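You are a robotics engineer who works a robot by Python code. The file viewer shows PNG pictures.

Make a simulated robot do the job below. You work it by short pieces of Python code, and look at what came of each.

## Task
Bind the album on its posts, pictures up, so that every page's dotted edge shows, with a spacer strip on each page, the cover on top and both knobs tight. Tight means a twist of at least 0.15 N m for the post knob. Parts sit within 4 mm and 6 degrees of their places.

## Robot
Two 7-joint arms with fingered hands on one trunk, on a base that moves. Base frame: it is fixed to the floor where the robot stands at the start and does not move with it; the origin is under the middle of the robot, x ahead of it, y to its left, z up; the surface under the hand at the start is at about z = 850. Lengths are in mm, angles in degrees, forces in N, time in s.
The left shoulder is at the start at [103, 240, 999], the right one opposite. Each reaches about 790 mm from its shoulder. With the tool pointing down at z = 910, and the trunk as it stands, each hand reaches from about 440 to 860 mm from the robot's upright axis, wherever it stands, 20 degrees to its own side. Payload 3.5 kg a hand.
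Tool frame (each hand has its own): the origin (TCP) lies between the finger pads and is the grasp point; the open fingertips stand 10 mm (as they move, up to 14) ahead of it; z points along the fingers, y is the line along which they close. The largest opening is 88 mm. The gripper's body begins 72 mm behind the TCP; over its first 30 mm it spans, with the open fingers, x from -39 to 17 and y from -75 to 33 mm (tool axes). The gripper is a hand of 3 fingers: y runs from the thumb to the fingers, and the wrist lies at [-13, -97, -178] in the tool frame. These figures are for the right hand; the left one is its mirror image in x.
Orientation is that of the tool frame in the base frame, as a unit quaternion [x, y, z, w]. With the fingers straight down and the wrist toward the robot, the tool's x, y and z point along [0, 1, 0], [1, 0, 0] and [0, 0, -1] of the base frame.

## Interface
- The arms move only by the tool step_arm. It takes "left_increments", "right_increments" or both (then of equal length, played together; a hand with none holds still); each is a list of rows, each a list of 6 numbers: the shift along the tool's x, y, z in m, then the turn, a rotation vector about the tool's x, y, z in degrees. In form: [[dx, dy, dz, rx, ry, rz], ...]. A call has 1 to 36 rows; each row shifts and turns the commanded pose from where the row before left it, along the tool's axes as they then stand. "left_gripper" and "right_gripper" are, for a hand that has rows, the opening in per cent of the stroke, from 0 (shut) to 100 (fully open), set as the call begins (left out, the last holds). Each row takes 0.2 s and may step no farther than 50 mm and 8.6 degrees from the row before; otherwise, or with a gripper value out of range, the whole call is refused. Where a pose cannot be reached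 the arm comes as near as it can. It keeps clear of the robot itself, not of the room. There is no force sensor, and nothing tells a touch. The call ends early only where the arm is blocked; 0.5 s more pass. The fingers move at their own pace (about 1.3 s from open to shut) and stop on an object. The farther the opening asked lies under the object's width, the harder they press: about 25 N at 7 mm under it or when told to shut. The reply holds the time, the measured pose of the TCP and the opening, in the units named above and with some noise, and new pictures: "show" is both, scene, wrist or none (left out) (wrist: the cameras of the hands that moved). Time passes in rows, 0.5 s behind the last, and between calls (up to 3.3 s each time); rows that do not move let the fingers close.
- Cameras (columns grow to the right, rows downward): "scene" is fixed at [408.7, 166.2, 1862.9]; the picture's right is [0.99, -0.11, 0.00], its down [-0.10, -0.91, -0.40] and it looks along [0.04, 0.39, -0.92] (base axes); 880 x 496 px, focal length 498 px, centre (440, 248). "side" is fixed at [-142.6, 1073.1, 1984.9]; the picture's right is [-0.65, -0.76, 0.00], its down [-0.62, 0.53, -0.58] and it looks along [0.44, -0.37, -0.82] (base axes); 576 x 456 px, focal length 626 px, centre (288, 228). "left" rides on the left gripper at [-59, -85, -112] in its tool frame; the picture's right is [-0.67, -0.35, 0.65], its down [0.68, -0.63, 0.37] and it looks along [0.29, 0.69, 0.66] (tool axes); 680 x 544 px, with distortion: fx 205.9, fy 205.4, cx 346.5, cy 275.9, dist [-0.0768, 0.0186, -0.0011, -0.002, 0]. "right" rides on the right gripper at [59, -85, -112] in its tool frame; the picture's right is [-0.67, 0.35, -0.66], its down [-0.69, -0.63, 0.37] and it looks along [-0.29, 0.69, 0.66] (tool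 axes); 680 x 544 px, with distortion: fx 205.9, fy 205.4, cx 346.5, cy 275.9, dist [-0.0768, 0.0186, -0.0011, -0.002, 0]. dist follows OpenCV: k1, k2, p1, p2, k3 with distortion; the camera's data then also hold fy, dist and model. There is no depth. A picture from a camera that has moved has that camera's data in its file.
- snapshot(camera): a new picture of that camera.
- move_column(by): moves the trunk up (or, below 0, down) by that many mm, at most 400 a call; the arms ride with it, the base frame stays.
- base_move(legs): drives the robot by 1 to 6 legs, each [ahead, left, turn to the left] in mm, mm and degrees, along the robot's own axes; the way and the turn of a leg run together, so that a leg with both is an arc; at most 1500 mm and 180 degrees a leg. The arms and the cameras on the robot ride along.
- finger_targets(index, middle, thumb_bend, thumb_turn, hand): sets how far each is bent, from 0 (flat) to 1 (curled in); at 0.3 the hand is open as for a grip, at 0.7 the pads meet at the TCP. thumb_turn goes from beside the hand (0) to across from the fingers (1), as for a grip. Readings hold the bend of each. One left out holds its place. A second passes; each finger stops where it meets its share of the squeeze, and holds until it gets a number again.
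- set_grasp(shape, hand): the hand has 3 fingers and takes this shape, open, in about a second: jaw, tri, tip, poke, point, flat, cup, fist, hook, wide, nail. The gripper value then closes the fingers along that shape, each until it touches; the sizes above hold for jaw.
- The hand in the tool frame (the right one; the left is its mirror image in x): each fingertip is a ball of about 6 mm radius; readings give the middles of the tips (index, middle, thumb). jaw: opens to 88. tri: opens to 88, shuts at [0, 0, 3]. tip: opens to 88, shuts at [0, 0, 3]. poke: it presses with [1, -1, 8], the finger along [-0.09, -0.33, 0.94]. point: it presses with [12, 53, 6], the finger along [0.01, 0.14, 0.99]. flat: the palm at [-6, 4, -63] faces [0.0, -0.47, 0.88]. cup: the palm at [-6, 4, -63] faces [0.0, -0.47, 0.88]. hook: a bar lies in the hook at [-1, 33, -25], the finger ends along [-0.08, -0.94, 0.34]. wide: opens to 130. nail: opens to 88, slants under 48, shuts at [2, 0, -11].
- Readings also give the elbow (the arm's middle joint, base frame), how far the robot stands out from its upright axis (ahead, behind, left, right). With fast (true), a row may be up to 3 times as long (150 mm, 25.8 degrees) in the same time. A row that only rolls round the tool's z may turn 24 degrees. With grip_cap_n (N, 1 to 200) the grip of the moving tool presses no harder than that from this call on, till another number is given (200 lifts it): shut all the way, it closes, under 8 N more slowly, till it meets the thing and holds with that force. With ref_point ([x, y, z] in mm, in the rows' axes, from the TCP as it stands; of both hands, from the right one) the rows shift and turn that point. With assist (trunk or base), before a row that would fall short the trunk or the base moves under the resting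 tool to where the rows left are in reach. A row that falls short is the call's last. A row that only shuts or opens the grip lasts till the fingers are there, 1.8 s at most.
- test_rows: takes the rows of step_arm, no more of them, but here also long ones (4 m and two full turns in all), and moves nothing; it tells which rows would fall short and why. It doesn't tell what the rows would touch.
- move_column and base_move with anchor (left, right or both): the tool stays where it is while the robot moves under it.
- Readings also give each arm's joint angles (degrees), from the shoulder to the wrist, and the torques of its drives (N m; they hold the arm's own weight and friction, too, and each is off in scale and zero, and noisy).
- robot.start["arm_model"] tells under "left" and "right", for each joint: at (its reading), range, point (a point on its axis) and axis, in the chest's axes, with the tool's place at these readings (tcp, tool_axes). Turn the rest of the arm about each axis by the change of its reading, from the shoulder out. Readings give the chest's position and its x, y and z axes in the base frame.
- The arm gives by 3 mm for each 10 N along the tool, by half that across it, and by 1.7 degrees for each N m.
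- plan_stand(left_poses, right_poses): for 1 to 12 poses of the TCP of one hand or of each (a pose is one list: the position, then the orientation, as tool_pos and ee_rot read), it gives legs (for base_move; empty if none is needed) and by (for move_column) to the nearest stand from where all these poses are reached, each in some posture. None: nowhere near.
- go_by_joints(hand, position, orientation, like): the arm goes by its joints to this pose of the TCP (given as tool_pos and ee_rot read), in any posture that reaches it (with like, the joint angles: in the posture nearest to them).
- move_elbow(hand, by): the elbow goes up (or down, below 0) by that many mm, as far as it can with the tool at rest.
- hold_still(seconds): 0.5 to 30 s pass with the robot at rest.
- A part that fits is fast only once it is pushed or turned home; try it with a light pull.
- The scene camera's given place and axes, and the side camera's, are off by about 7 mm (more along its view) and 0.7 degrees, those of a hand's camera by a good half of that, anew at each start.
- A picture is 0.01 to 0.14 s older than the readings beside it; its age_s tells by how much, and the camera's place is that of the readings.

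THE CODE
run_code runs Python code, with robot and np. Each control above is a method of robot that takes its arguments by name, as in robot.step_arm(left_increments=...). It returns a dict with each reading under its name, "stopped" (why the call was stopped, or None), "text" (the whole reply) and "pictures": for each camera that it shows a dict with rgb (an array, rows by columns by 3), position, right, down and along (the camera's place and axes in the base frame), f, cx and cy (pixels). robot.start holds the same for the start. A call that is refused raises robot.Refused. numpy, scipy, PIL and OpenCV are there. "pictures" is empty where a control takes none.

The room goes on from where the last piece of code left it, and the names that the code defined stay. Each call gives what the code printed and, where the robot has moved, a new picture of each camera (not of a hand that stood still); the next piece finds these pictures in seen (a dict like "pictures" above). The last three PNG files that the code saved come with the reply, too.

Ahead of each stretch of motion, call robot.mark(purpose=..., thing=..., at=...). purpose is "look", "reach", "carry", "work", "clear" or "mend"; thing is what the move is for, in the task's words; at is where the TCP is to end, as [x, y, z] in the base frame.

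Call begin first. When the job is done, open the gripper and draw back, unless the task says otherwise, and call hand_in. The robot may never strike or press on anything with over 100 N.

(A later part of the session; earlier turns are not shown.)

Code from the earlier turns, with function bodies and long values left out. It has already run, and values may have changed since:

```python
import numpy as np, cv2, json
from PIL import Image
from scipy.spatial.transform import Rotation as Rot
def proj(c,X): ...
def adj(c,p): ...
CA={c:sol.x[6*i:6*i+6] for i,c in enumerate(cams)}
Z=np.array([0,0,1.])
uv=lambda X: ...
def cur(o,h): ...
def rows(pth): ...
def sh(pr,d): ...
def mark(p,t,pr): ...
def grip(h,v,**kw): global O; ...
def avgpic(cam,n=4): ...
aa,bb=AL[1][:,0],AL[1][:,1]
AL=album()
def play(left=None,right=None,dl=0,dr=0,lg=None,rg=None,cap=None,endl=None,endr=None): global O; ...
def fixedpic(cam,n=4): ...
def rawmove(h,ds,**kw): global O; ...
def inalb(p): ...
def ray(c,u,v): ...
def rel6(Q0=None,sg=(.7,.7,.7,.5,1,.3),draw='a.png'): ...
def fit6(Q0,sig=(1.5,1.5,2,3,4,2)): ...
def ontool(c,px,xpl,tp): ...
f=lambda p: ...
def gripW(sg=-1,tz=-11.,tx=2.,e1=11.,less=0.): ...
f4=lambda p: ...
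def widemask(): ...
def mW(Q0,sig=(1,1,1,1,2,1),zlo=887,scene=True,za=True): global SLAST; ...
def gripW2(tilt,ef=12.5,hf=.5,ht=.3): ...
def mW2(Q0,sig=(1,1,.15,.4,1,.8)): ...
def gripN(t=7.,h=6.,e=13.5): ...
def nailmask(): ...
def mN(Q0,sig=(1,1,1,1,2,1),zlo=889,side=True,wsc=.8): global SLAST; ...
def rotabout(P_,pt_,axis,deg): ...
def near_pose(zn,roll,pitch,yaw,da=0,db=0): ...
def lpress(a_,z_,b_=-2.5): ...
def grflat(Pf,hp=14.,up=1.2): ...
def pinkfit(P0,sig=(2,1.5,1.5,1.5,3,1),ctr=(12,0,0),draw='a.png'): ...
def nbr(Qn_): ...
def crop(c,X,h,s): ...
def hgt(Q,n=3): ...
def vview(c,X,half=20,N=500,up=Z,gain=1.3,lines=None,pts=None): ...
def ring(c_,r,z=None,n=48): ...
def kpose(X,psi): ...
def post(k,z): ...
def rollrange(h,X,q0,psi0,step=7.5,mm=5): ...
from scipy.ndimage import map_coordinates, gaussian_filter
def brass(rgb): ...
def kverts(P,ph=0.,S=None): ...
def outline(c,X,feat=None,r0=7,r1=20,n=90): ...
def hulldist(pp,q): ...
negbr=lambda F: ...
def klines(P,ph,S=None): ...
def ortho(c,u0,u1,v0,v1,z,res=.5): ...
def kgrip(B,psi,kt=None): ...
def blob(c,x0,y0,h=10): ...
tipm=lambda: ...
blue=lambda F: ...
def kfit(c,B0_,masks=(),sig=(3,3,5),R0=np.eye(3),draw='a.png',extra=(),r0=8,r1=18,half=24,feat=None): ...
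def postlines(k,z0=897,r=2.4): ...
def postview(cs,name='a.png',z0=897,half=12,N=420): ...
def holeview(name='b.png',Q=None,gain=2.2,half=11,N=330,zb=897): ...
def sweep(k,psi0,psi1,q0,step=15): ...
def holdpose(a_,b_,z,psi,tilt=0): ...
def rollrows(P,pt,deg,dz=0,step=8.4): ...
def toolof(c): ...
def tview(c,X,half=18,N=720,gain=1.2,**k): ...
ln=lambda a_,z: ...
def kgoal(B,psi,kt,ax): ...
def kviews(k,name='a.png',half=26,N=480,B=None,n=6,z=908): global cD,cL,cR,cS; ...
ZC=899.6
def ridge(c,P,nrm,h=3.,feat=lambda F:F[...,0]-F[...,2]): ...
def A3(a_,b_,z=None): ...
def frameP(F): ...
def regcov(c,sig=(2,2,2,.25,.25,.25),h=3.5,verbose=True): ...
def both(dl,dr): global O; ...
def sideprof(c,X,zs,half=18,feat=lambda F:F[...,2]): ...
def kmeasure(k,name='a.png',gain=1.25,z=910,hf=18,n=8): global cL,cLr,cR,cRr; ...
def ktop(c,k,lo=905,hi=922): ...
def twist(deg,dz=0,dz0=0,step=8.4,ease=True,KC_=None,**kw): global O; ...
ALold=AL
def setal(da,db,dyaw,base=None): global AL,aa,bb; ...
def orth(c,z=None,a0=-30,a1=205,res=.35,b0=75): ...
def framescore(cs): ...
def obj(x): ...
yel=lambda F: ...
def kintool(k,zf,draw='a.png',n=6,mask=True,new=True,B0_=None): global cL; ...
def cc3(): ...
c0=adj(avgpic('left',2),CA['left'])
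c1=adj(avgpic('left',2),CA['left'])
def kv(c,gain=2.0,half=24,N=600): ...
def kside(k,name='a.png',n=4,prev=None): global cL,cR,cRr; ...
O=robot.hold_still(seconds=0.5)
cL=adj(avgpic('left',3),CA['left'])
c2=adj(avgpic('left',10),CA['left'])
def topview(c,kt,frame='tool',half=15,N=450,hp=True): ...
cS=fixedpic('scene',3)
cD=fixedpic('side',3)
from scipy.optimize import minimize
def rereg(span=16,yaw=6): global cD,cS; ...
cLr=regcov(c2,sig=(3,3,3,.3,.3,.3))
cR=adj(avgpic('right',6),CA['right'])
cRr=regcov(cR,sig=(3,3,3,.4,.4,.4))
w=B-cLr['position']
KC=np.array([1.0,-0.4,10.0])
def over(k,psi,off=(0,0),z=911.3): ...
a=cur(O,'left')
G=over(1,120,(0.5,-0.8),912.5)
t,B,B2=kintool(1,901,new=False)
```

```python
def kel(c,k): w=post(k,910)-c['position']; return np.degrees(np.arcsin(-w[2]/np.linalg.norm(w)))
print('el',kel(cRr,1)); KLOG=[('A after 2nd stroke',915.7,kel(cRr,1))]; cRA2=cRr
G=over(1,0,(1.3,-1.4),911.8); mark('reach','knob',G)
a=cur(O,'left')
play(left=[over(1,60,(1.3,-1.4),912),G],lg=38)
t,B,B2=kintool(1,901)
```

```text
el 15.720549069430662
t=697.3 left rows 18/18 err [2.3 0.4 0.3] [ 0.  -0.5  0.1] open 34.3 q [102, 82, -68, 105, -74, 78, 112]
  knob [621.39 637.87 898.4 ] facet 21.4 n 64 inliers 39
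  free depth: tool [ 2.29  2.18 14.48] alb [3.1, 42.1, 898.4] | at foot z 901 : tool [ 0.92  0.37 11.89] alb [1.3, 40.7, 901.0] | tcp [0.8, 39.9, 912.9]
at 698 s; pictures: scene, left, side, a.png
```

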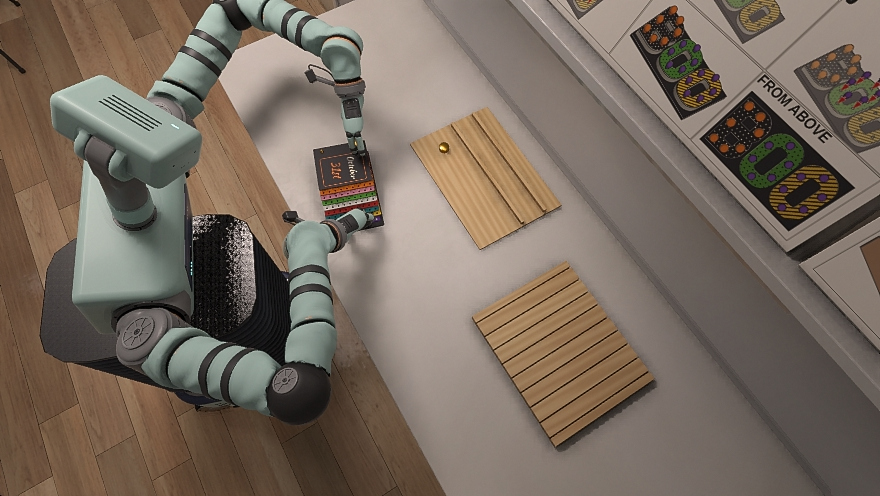

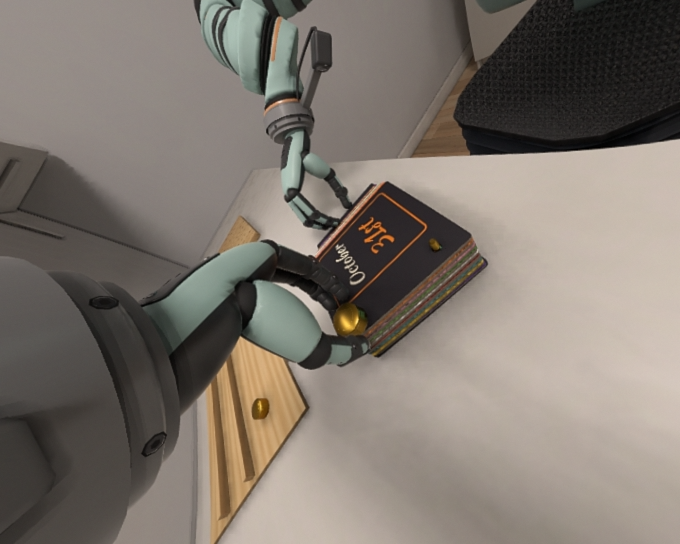

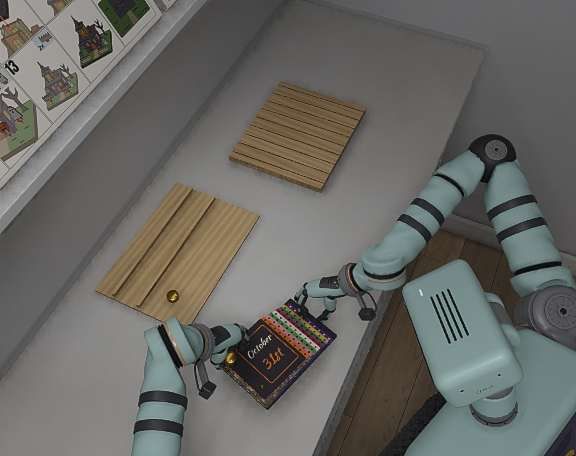

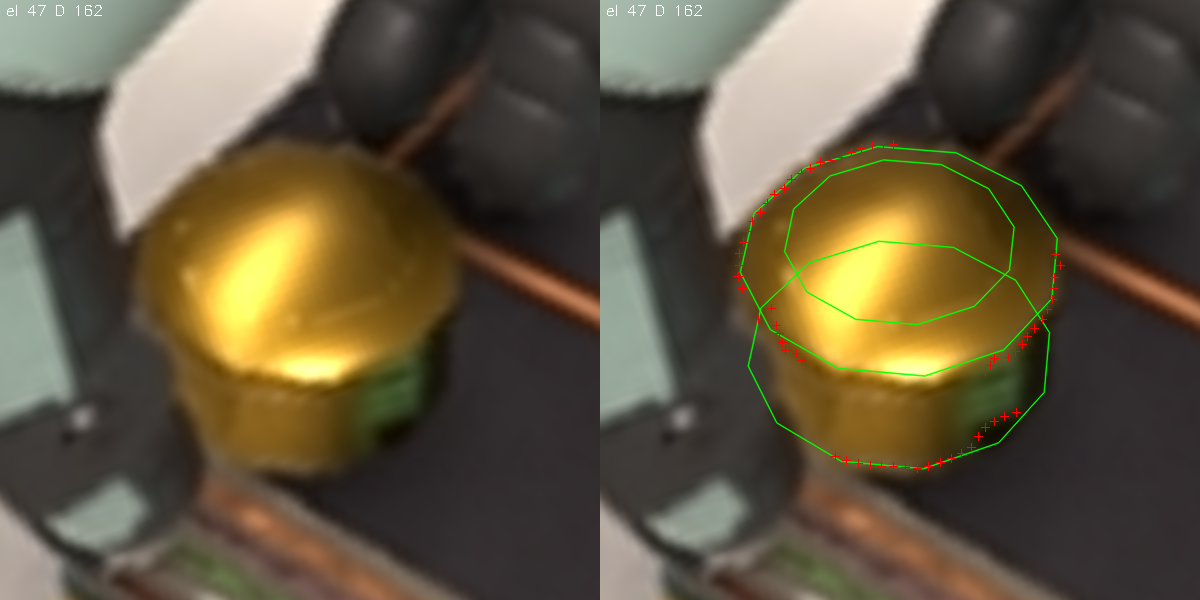

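```python
a=cur(O,'left'); mark('reach','knob',a)
rawmove('left',[-0.6*Z,-0.6*Z,0*Z,0*Z,0*Z,0*Z],left_gripper=16,grip_cap_n=5)
print(O['left_fingertips'],O['left_opening'],cc3())
c0=adj(avgpic('left',2),CA['left'])
O=robot.hold_still(seconds=0.5) if O['left_opening']>26 else O
print(O['left_fingertips'],O['left_opening'],cc3())
Image.fromarray(kv(c0)).save('a.png')
```

```text
t=699.3 None moved [-0.7 -0.9 -0.4]
[[-5.4, 12.7, 3.1], [9.1, 12.9, 3.5], [-0.1, -13.8, 3.0]] 14.8 (array([2. , 0.4]), np.float64(14.4))
[[-5.4, 12.7, 3.1], [9.1, 12.9, 3.5], [-0.1, -13.8, 3.0]] 14.8 (array([2. , 0.4]), np.float64(14.4))
at 700 s; pictures: scene, left, side, a.png
```

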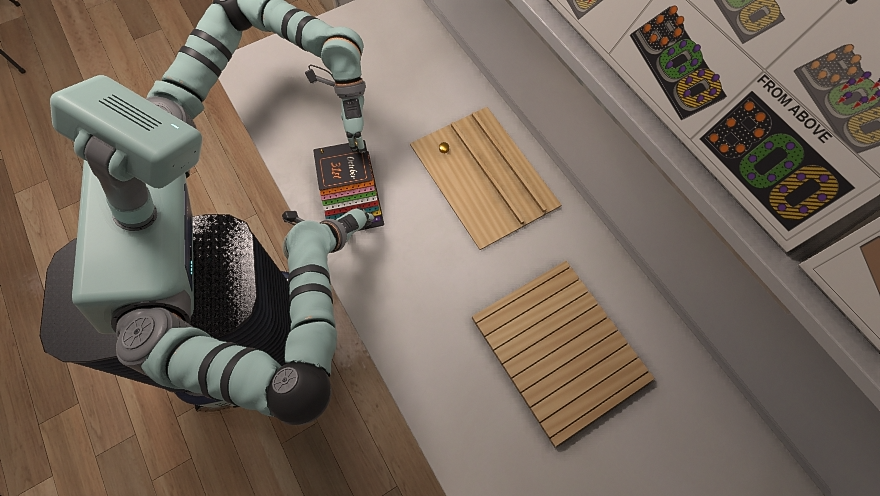

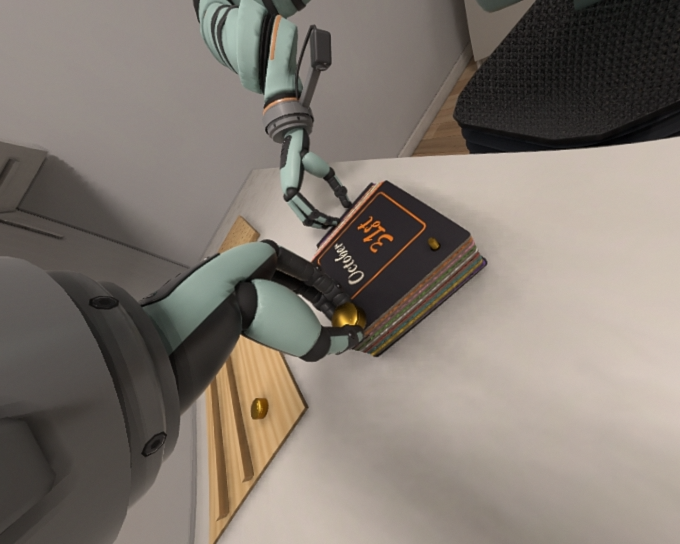

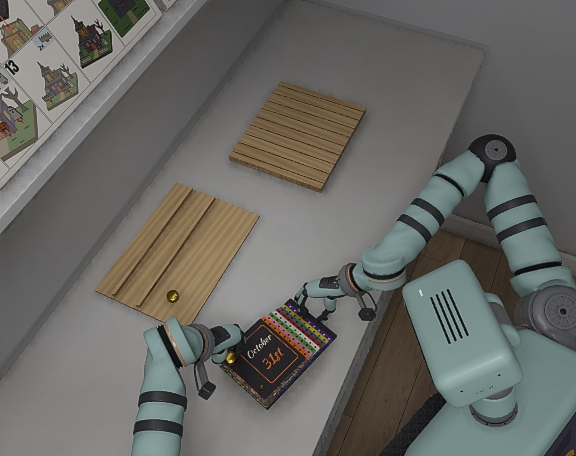

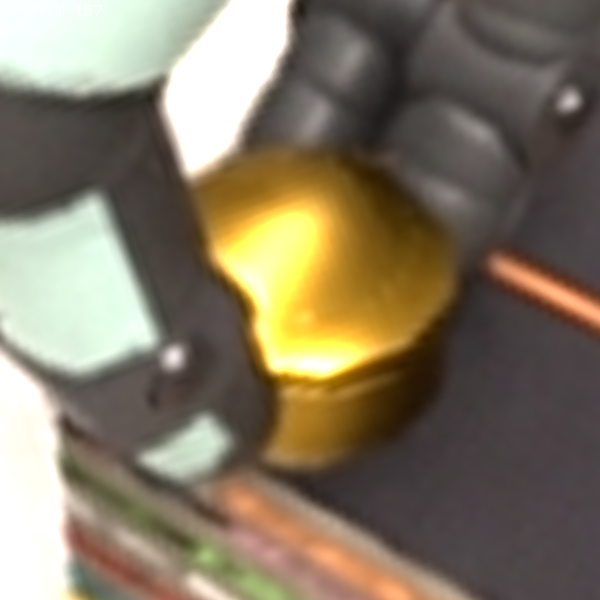

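```python
grip('left',6,grip_cap_n=5); print(cc3(),O['left_joint torques'])
c1=adj(avgpic('left',3),CA['left'])
Image.fromarray(np.hstack([kv(c0),kv(c1)])).save('a.png')
```

```text
t=701.8 None [619.5 641.6 911.9] open 14.8 [[-4.7, 10.7, 2.8], [9.4, 12.3, 3.4], [-1.1, -14.3, 1.8]] [0.66, 0.65, 0.62, 1.0]
(array([ 3.8, -0.8]), np.float64(14.3)) [11.04, 3.61, 7.45, -0.66, 0.51, -0.41, 0.05]
at 702 s; pictures: scene, side, a.png
```

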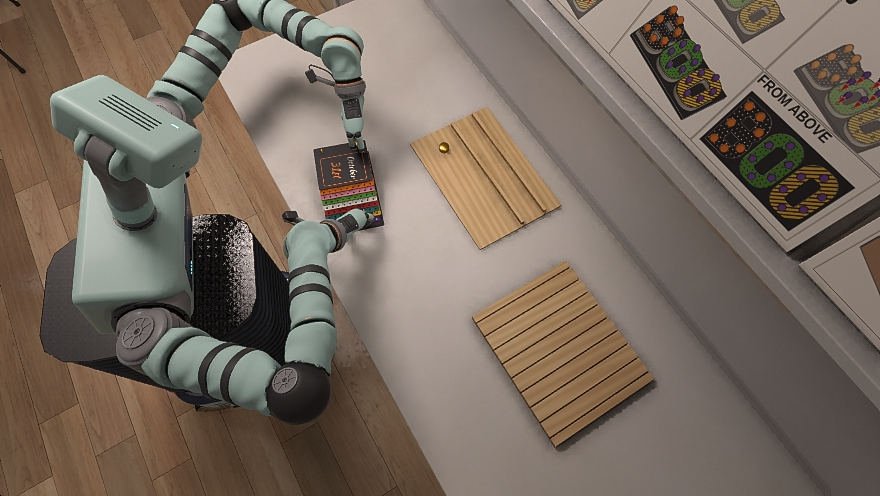

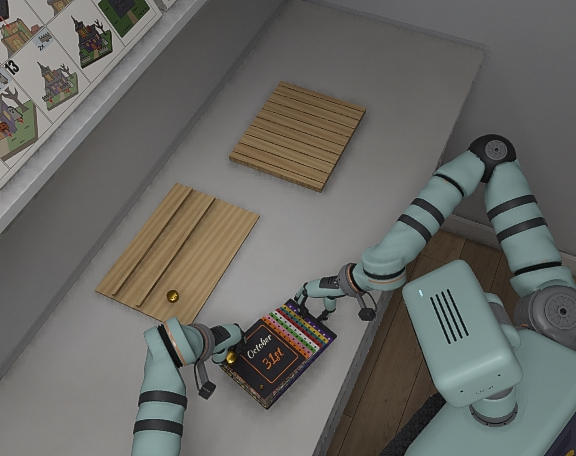

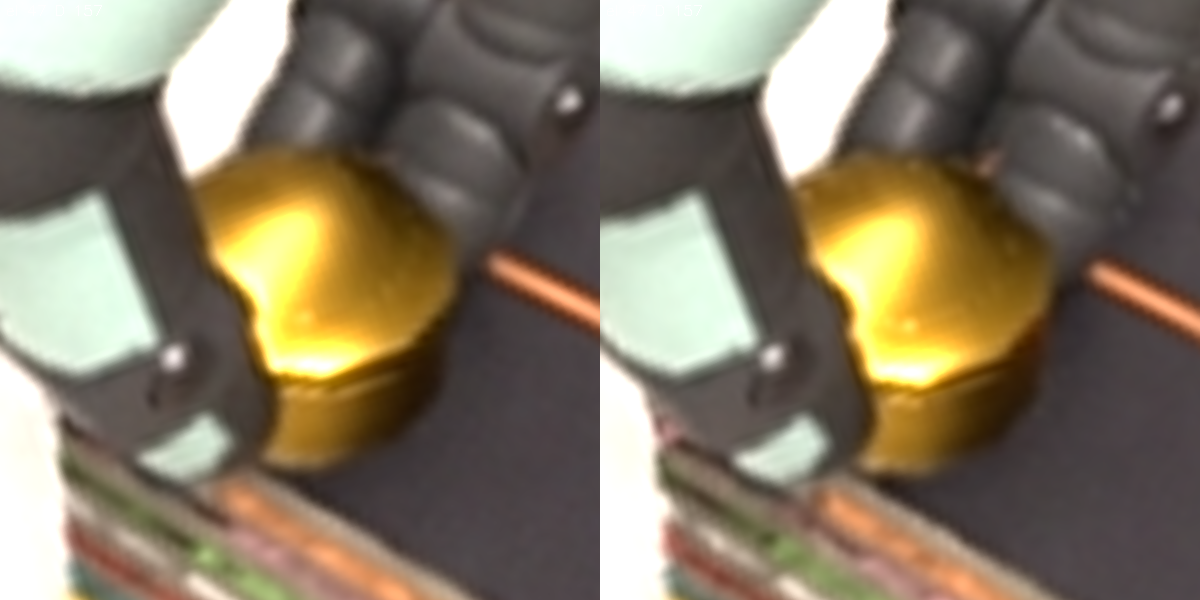

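```python
KC=np.array([1.0,-0.4,10.0])
mark('work','knob',cur(O,'left'))
twist(60,dz=-0.4); print(cc3()); c2=adj(avgpic('left',2),CA['left'])
if O['left_opening']>12.5:
    twist(60,dz=-0.2); print(cc3())
kside(1,'b.png',n=6)
Image.fromarray(np.hstack([kv(c1),kv(c2),kv(cL)])).save('a.png')
```

```text
t=704.2 psi 59.9 centre [1.5, 40.5, 901.8] err [-0.3  0.3 -0.2] tips [[-4.7, 10.7, 2.8], [9.4, 12.3, 3.4], [-2.4, -13.6, 1.6]] open 15.2 
  q [111.8, 64.6, -80.1, 83.6, -84.6, 124.8, 35.0] tq [13.63, 3.03, 6.33, -0.9, 0.23, -0.02, 0.05] ["left joints allow a turn about the tool's z of: [250.0, -100.0]"]
(array([ 3.7, -0.8]), np.float64(14.2))
t=706.6 psi 119.9 centre [0.3, 40.3, 899.2] err [ 0.  -0.6 -0. ] tips [[-5.1, 12.8, 3.0], [8.9, 11.3, 2.4], [0.3, -12.4, 2.6]] open 12.5 
  q [131.7, 51.8, -107.0, 83.2, -105.7, 145.2, -35.7] tq [14.48, 1.83, 5.73, -1.5, 0.52, 0.44, -0.02] ["left joints allow a turn about the tool's z of: [190.0, -160.0]"]
(array([0.7, 0.9]), np.float64(13.3))
noreg
ktop 917.71
at 707 s; pictures: scene, left, side, b.png, a.png
```

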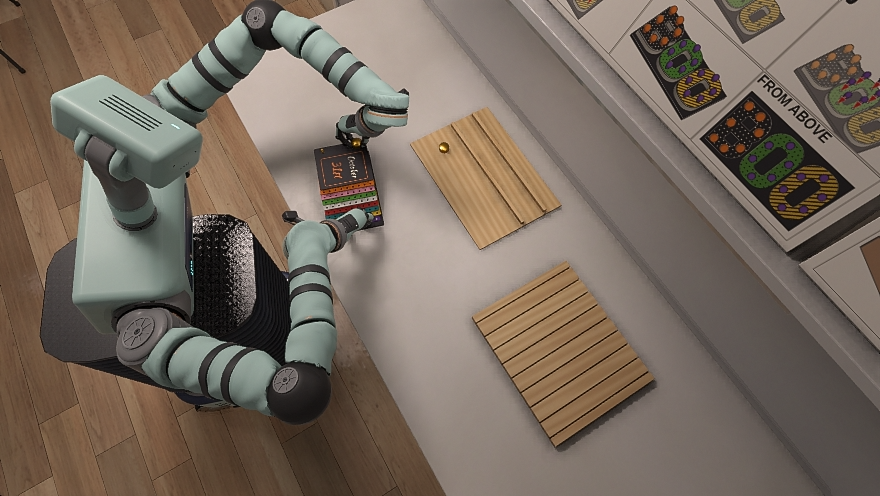

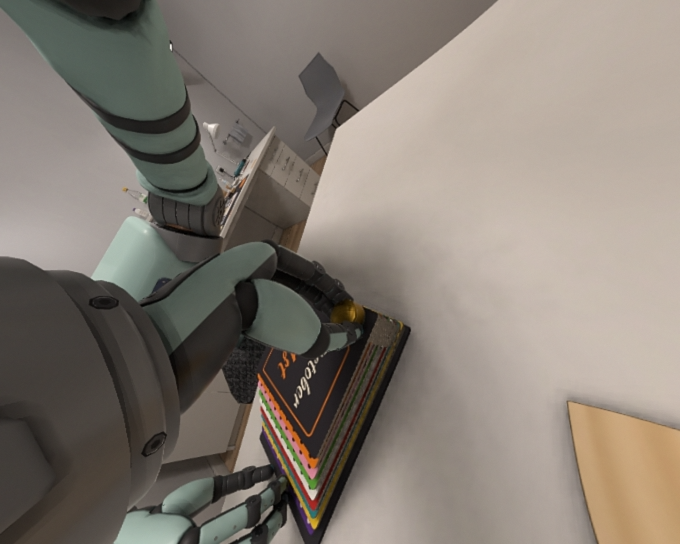

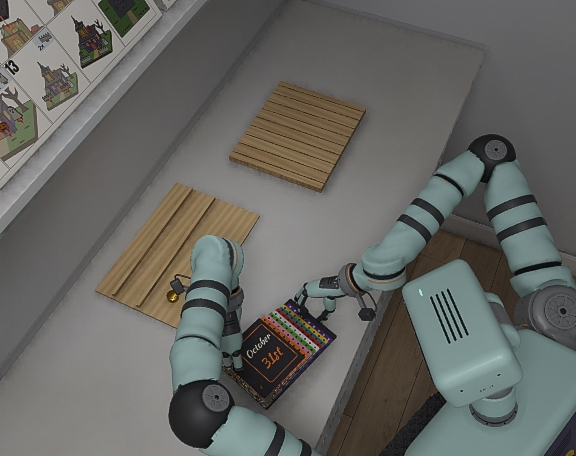

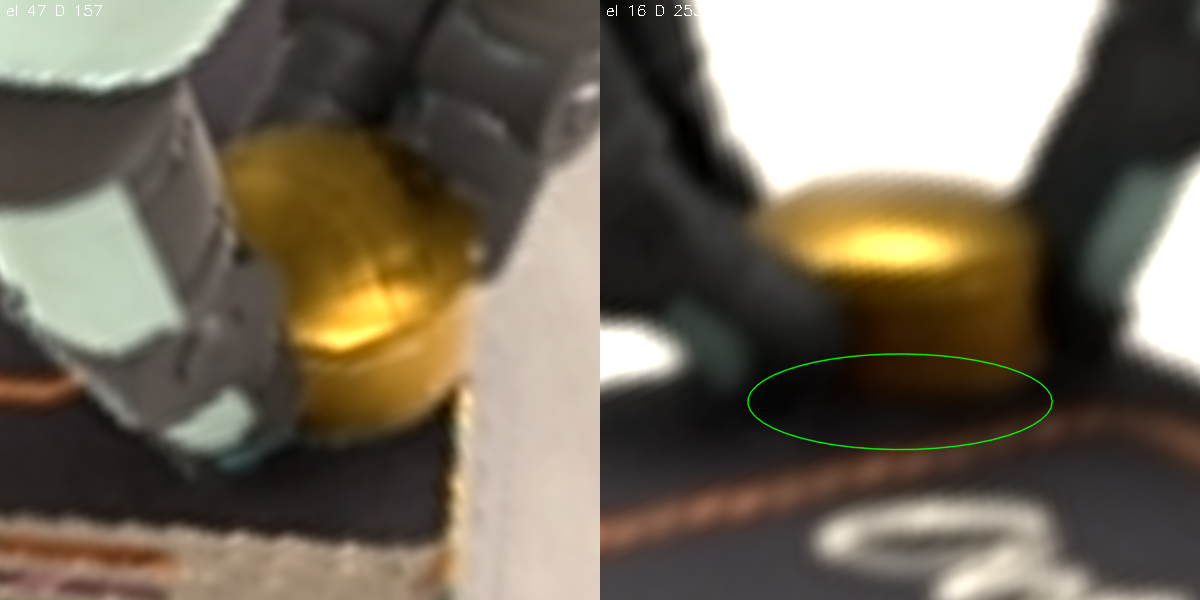

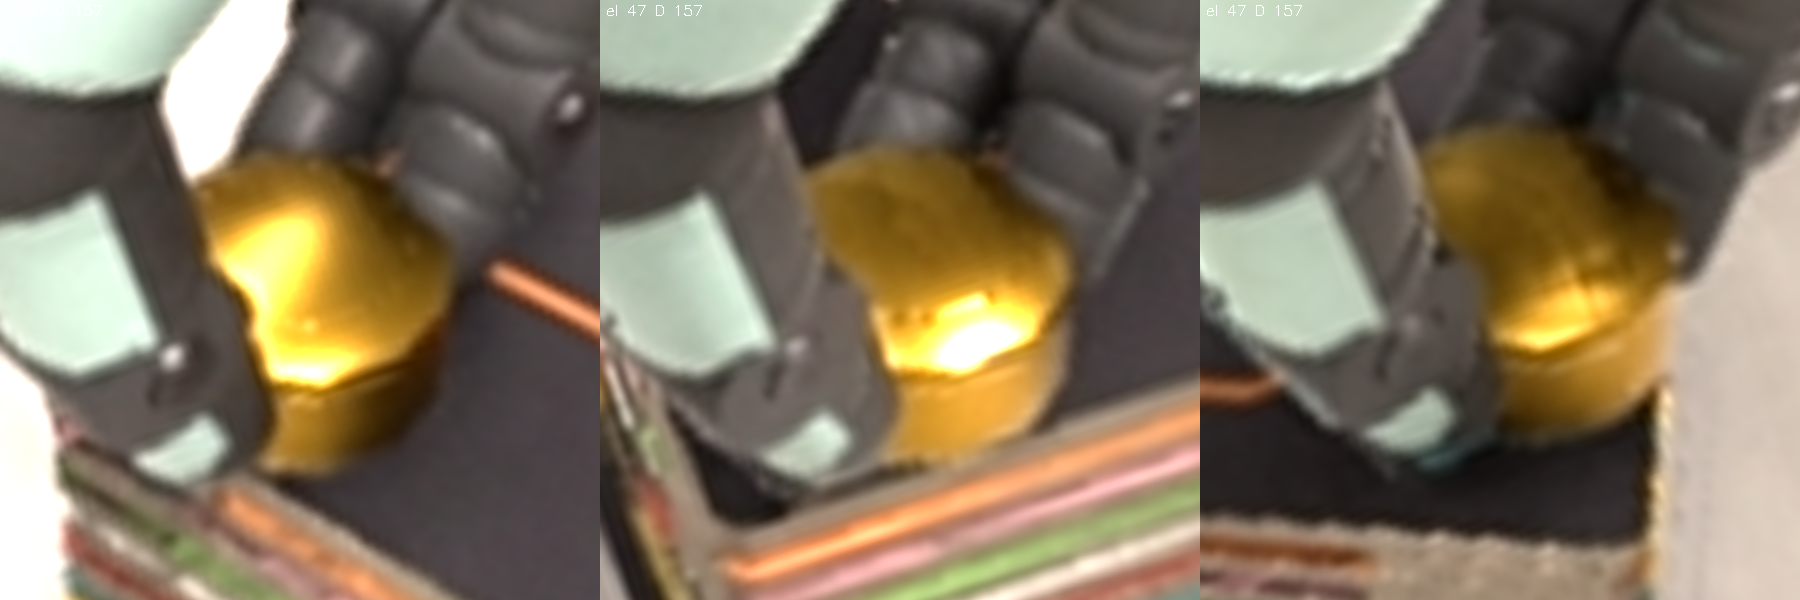

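```python
def regcov2(c,sig=(3,3,3,.4,.4,.4)):
    def mk(x): return dict(c,position=c['position']+x)
    best=max(((framescore([mk(np.array([dx,dy,dz]))]),dx,dy,dz) for dx in np.arange(-4,4.1,2) for dy in np.arange(-4,4.1,2) for dz in np.arange(-4,4.1,.8)))
    d=np.array(best[1:]); print('  coarse',(d@AL[1]).round(1)); return regcov(mk(d),sig=sig)
cR=adj(avgpic('right',6),CA['right']); print('right cam',inalb(cR['position']),'before',inalb(cRA2['position']))
cRr=regcov2(cR); print(inalb(cRr['position']),'ktop',ktop(cRr,1),kel(cRr,1))
cL=adj(avgpic('left',6),CA['left']); print('left tcp by reading',inalb(toolof(cL)[0])); cLr=regcov2(cL); print('left tcp by picture',inalb(toolof(cLr)[0]))
Image.fromarray(np.hstack([vview(cRA2,post(1,908),30,800,gain=1.6),vview(cRr,post(1,908),30,800,gain=1.6)])).save('a.png')
d=np.abs(cR['rgb']-cRA2['rgb']).mean(2); Image.fromarray(np.hstack([cRA2['rgb'],cR['rgb'],np.dstack([d*4]*3)[:, :600]]).clip(0,255).astype(np.uint8)).save('b.png')
```

```text
right cam [200.3, -97.4, 979.8] before [202.3, -97.4, 978.8]
  coarse [ 1.8 -2.2 -1.6]
  cam shift [-0.34 -1.59  0.96] rot [-0.08  0.23 -0.6 ] n [12, 17, 13, 7] rms px 0.04
[201.7, -101.2, 979.2] ktop 915.42 15.68956047462895
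left tcp by reading [0.5, 41.3, 910.3]
  coarse [ 2.  -0.2 -0. ]
  cam shift [0.05 0.28 0.02] rot [-0.11 -0.14 -0.44] n [0, 17, 4, 13] rms px 0.04
left tcp by picture [2.0, 41.6, 910.1]
at 707 s; pictures: a.png, b.png
```

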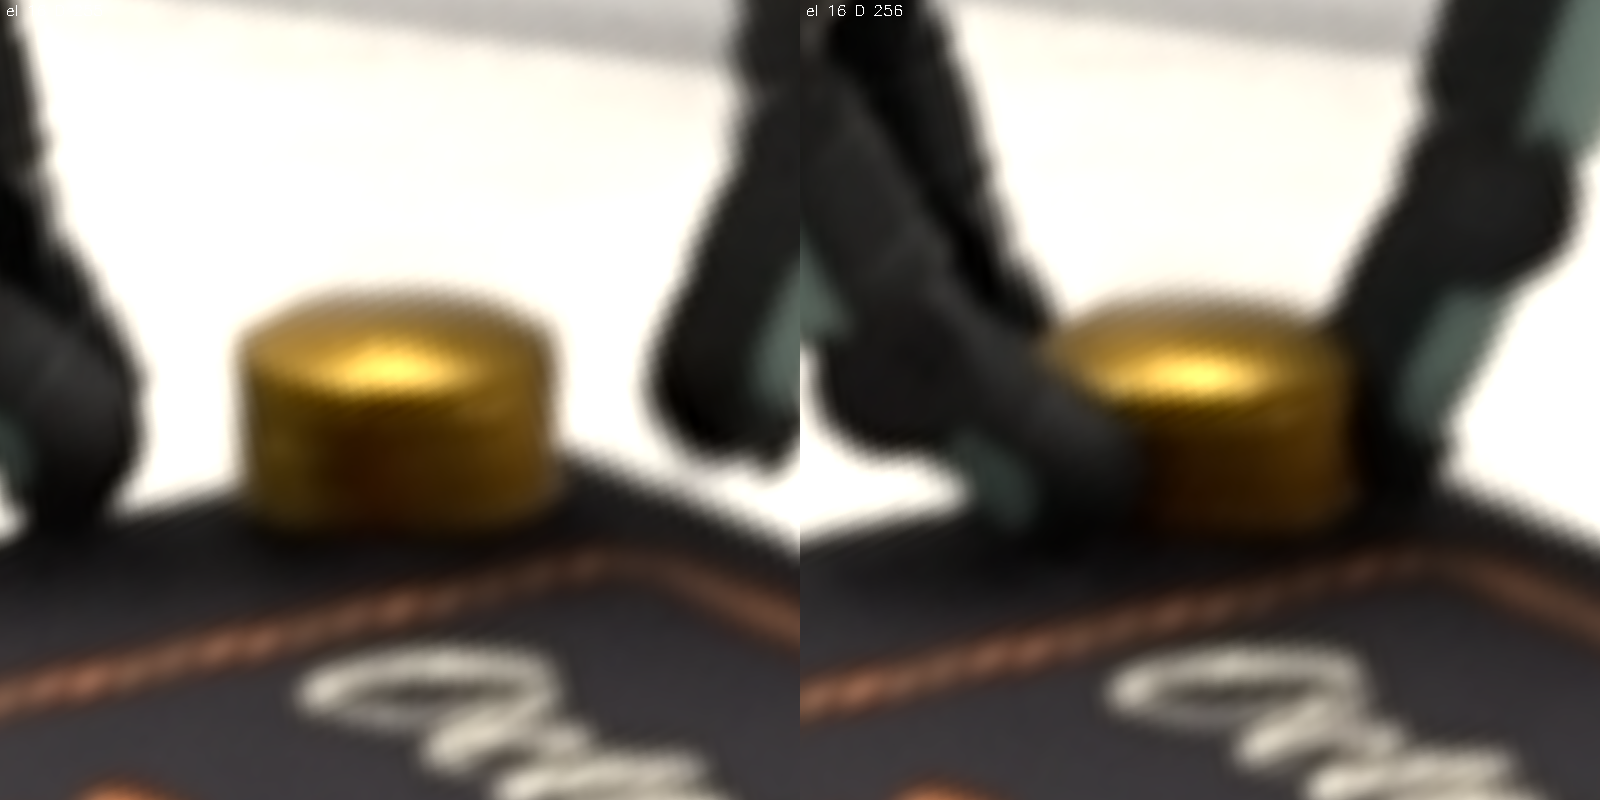

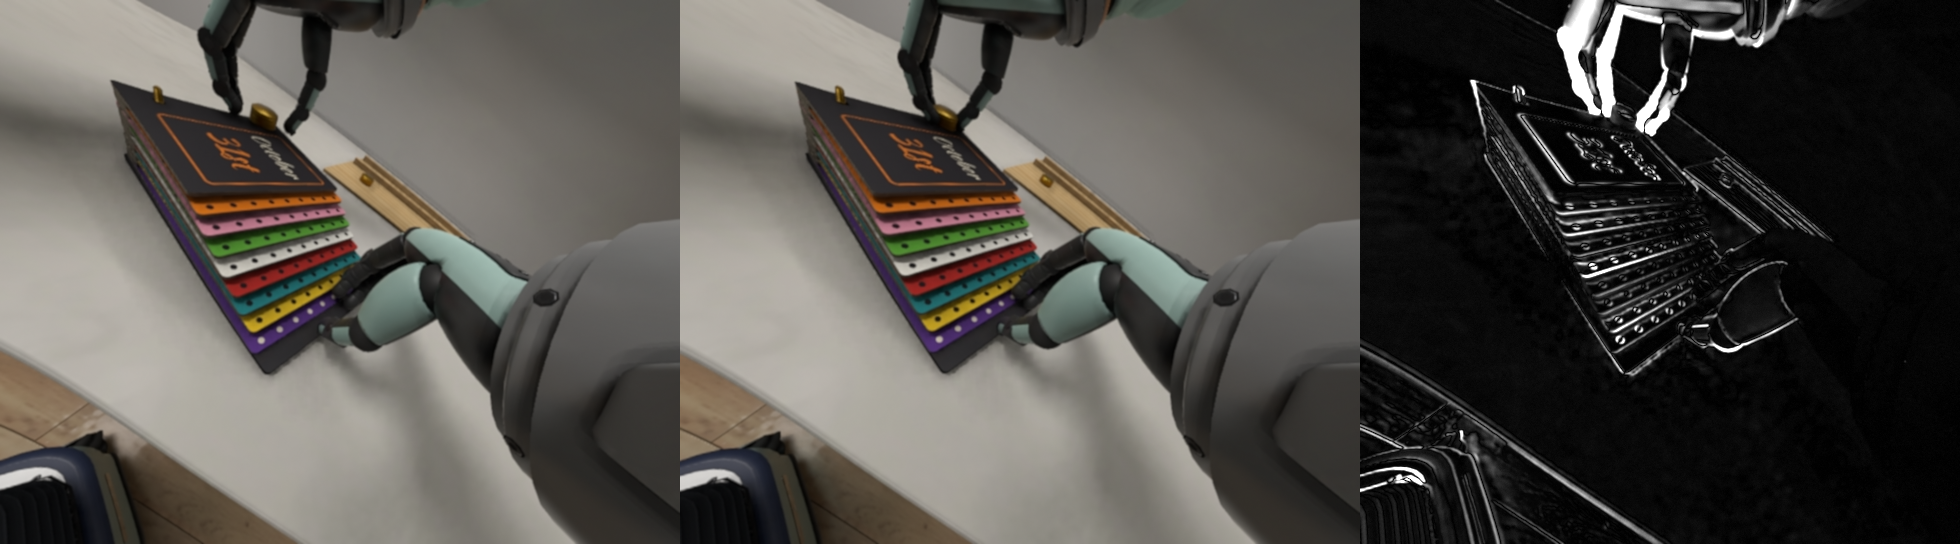

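```python
KLOG.append(('A 3rd stroke 120',915.42,15.7))
c0=cL
twist(55,dz=0.6); print(cc3()); c1=adj(avgpic('left',2),CA['left']); c2=c1
if O['left_opening']>11:
    twist(55,dz=0); print(cc3()); c2=adj(avgpic('left',2),CA['left'])
Image.fromarray(np.hstack([kv(c0),kv(c1),kv(c2)])).save('a.png')
```

```text
t=708.7 psi 175.1 centre [1.9, 40.8, 901.2] err [0.2 0.2 0.2] tips [[-5.1, 12.8, 3.0], [9.7, 12.9, 3.5], [-0.5, -10.2, 1.6]] open 12.7 
  q [141.6, 52.5, -112.6, 102.7, -116.7, 129.2, -65.0] tq [13.77, 2.31, 5.38, -2.96, -0.53, -0.06, 0.08] ["left joints allow a turn about the tool's z of: [130.0, -210.0]"]
(array([2.4, 2.3]), np.float64(12.9))
t=710.8 psi 230.1 centre [2.2, 40.3, 900.3] err [-0.3  0.   0. ] tips [[-6.1, 12.0, 2.8], [9.7, 14.2, 3.3], [0.7, -11.3, 1.9]] open 13.3 
  q [144.9, 66.0, -111.9, 124.6, -128.9, 103.2, -88.4] tq [11.2, 0.98, 6.29, -2.58, -0.67, -0.5, 0.14] ["left joints allow a turn about the tool's z of: [80.0, -270.0]"]
(array([3.3, 2.1]), np.float64(13.7))
at 711 s; pictures: scene, left, side, a.png
```

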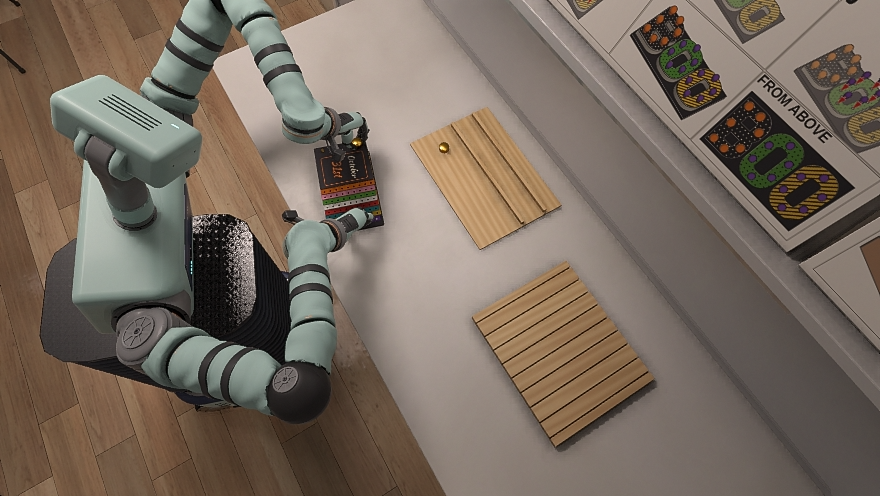

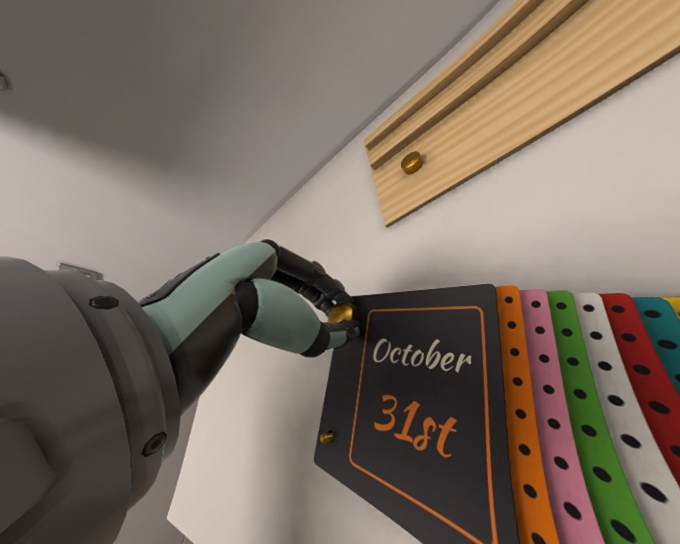

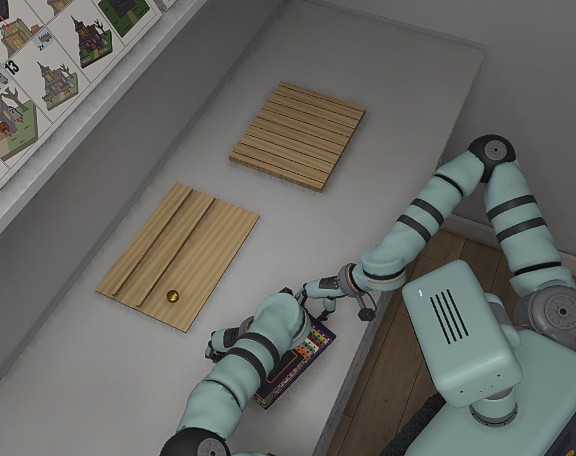

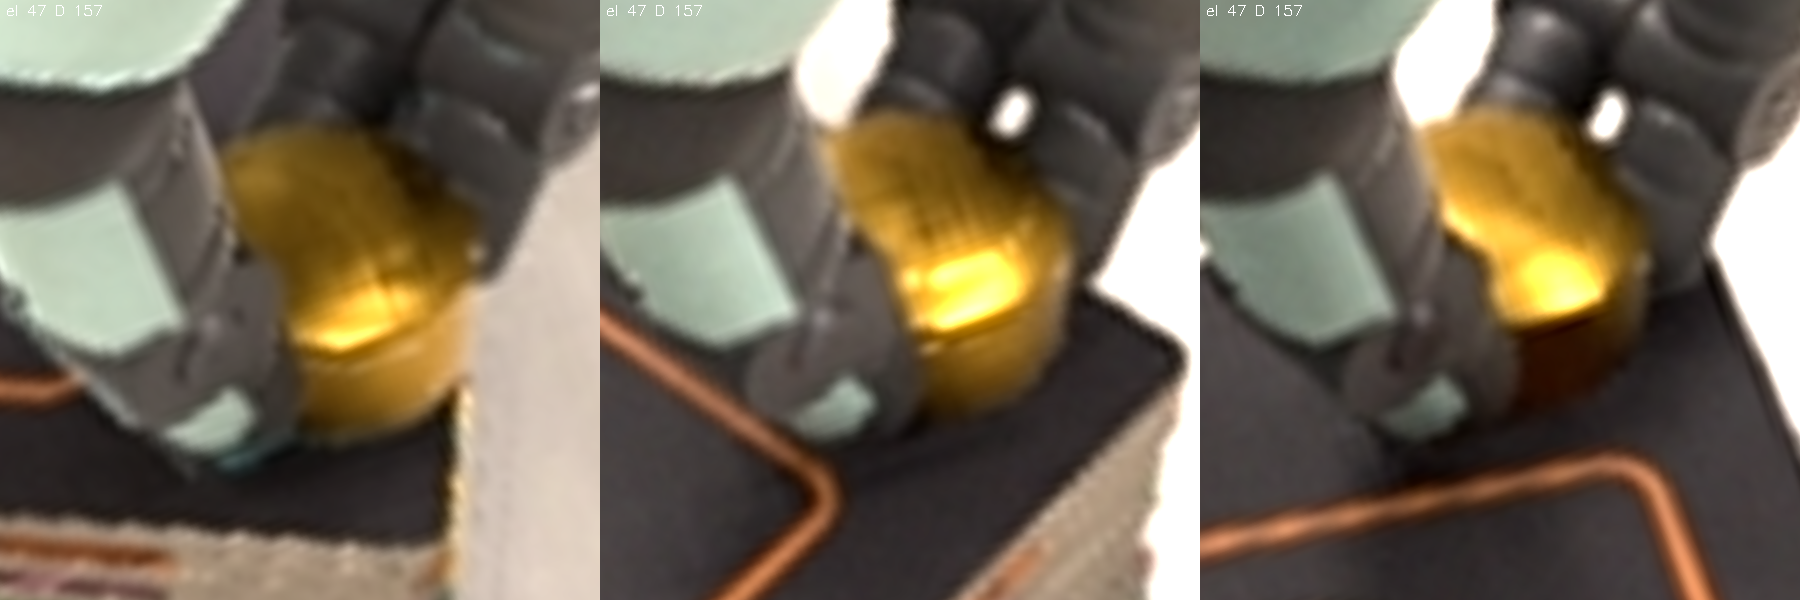

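```python
twist(55,dz=0.2,KC_=np.array([3.2,1.8,10])); print(cc3()); c0=adj(avgpic('left',3),CA['left']); c0r=regcov2(c0); print('tcp',inalb(toolof(c0)[0]),inalb(toolof(c0r)[0]),'post in tool',(toolof(c0r)[1].T@(post(1,901)-toolof(c0r)[0])).round(1))
Image.fromarray(kv(c0)).save('a.png')
```

```text
t=713.2 psi 285.0 centre [-0.6, 37.6, 901.1] err [-0.1  0.  -0.1] tips [[-5.1, 11.9, 3.3], [9.7, 14.2, 3.3], [-1.5, -9.5, 2.4]] open 13.2 
  q [138.6, 86.8, -107.9, 131.2, -121.4, 65.1, -131.7] tq [9.14, -0.02, 6.3, -2.13, -0.37, -0.35, 0.08] ["left joints allow a turn about the tool's z of: [20.0, -320.0]"]
(array([4. , 2.4]), np.float64(13.1))
  coarse [ 2.  -0.2 -0. ]
  cam shift [-1.77  1.62  1.95] rot [-0.41  0.98 -0.66] n [17, 17, 13, 13] rms px 0.12
tcp [2.0, 36.1, 910.7] [4.0, 36.0, 910.7] post in tool [5.1 2.9 9.6]
at 714 s; pictures: scene, left, side, a.png
```

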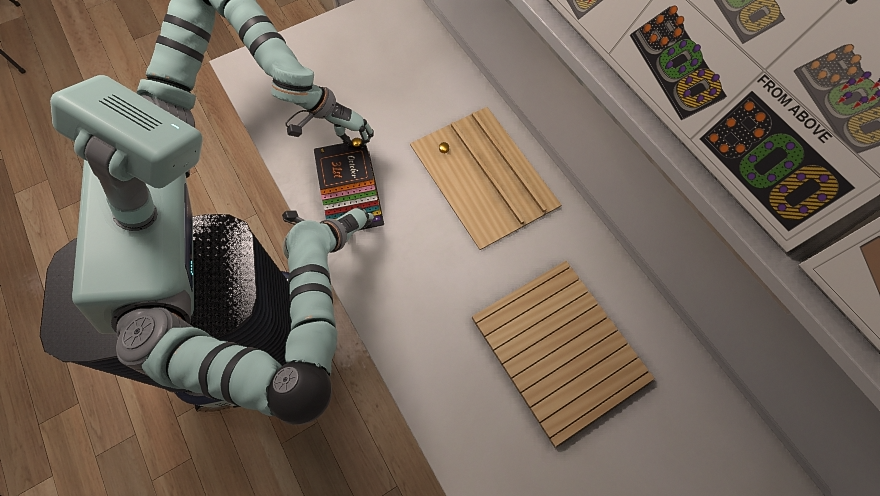

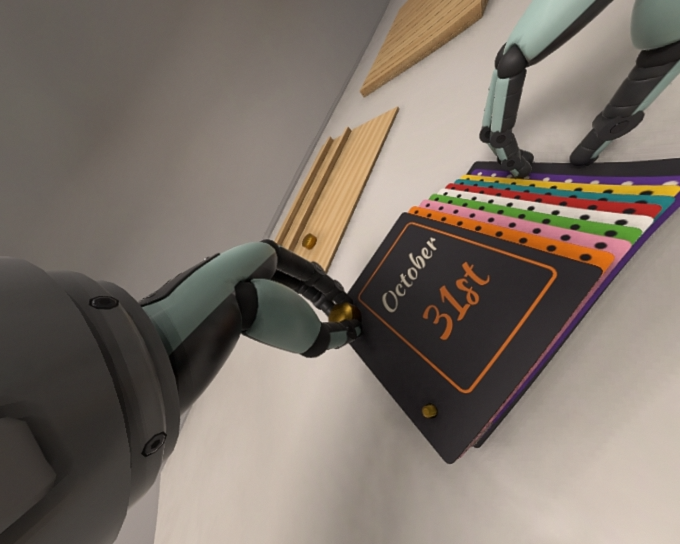

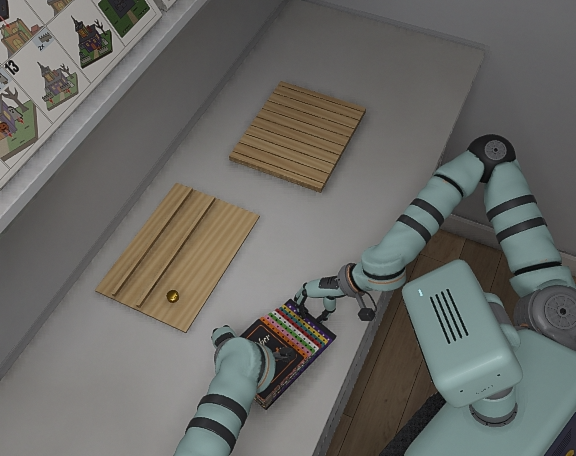

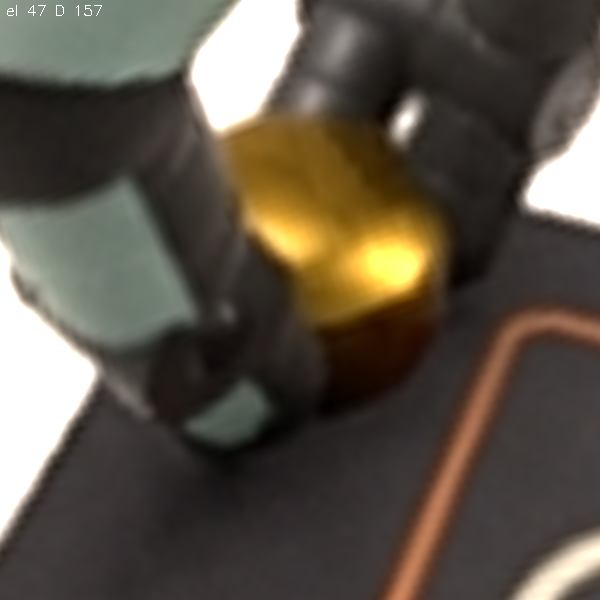

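```python
KC=np.array([1.0,0.0,10.0])
def rewind(k,psi1,off,z=912.3,lg=38):
    global O
    a=cur(O,'left'); y=a[1][:,1]; p0=np.degrees(np.arctan2(-y@bb,y@aa)); p0=(p0+40)%360-40
    n=int(np.ceil(abs(p0-psi1)/8.3))+1; w=np.ones(n); w[0]=w[-1]=.5; f=np.r_[0,np.cumsum(w)/w.sum()]
    d0=a[0]-over(k,p0,off,z)[0]; R0=Rot.from_matrix(a[1]@over(k,p0,off,z)[1].T).as_rotvec()
    pp=[a,a]
    for j,x in enumerate(f[1:]):
        P=over(k,p0+(psi1-p0)*x,off,z); s=max(0,1-(j+1)/min(5,n)); pp.append((P[0]+s*d0,Rot.from_rotvec(s*R0).as_matrix()@P[1]))
    rr=rows(pp); mark('reach','knob',pp[-1])
    for s0 in range(0,len(rr),36):
        O=robot.step_arm(left_increments=rr[s0:s0+36],**(dict(left_gripper=lg) if s0==0 else {}))
        if O['stopped']: print('STOPPED',O['stopped']); break
    print('t',O['t'],'tcp',inalb(cur(O,'left')[0]),'open',O['left_opening'],'q',np.round(O['left_joint angles']).astype(int).tolist())
def kside(k,name='b.png',n=6,tag=''):
    global cL,cR,cRr
    cL=adj(avgpic('left',n),CA['left']); cR=adj(avgpic('right',n),CA['right']); cRr=regcov2(cR)
    v=ktop(cRr,k); KLOG.append((tag,v,round(kel(cRr,k),1))); print(KLOG[-4:])
    Image.fromarray(np.hstack([kv(cL),vview(cRr,post(k,908),20,600,gain=2.2),vview(cRr,post(k,908),20,600,gain=2.2,lines=[ring(post(k,ZC),12.2)])])).save(name)
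rewind(1,120,(0,0))
kside(1,tag='A after 3rd stroke')
t,B,B2=kintool(1,900.6,new=False)
```

```text
t 720.0 tcp [0.4, 41.3, 911.2] open 33.7 q [133, 52, -109, 83, -103, 143, -36]
  coarse [ 3.5 -4.4 -0. ]
  cam shift [-0.37 -0.44  0.19] rot [ 0.09  0.26 -0.48] n [13, 17, 13, 9] rms px 0.06
[('A after 2nd stroke', 915.7, np.float64(15.720549069430662)), ('A 3rd stroke 120', 915.42, 15.7), ('A after 3rd stroke', np.float64(914.84), np.float64(15.6))]
  knob [616.96 643.31 897.38] facet 4.5 n 68 inliers 42
  free depth: tool [ 1.05  4.83 14.44] alb [-0.6, 36.1, 897.4] | at foot z 900.6 : tool [-0.62  2.52 11.22] alb [-1.0, 39.0, 900.6] | tcp [0.8, 40.9, 911.8]
at 720 s; pictures: scene, left, side, b.png, a.png
```

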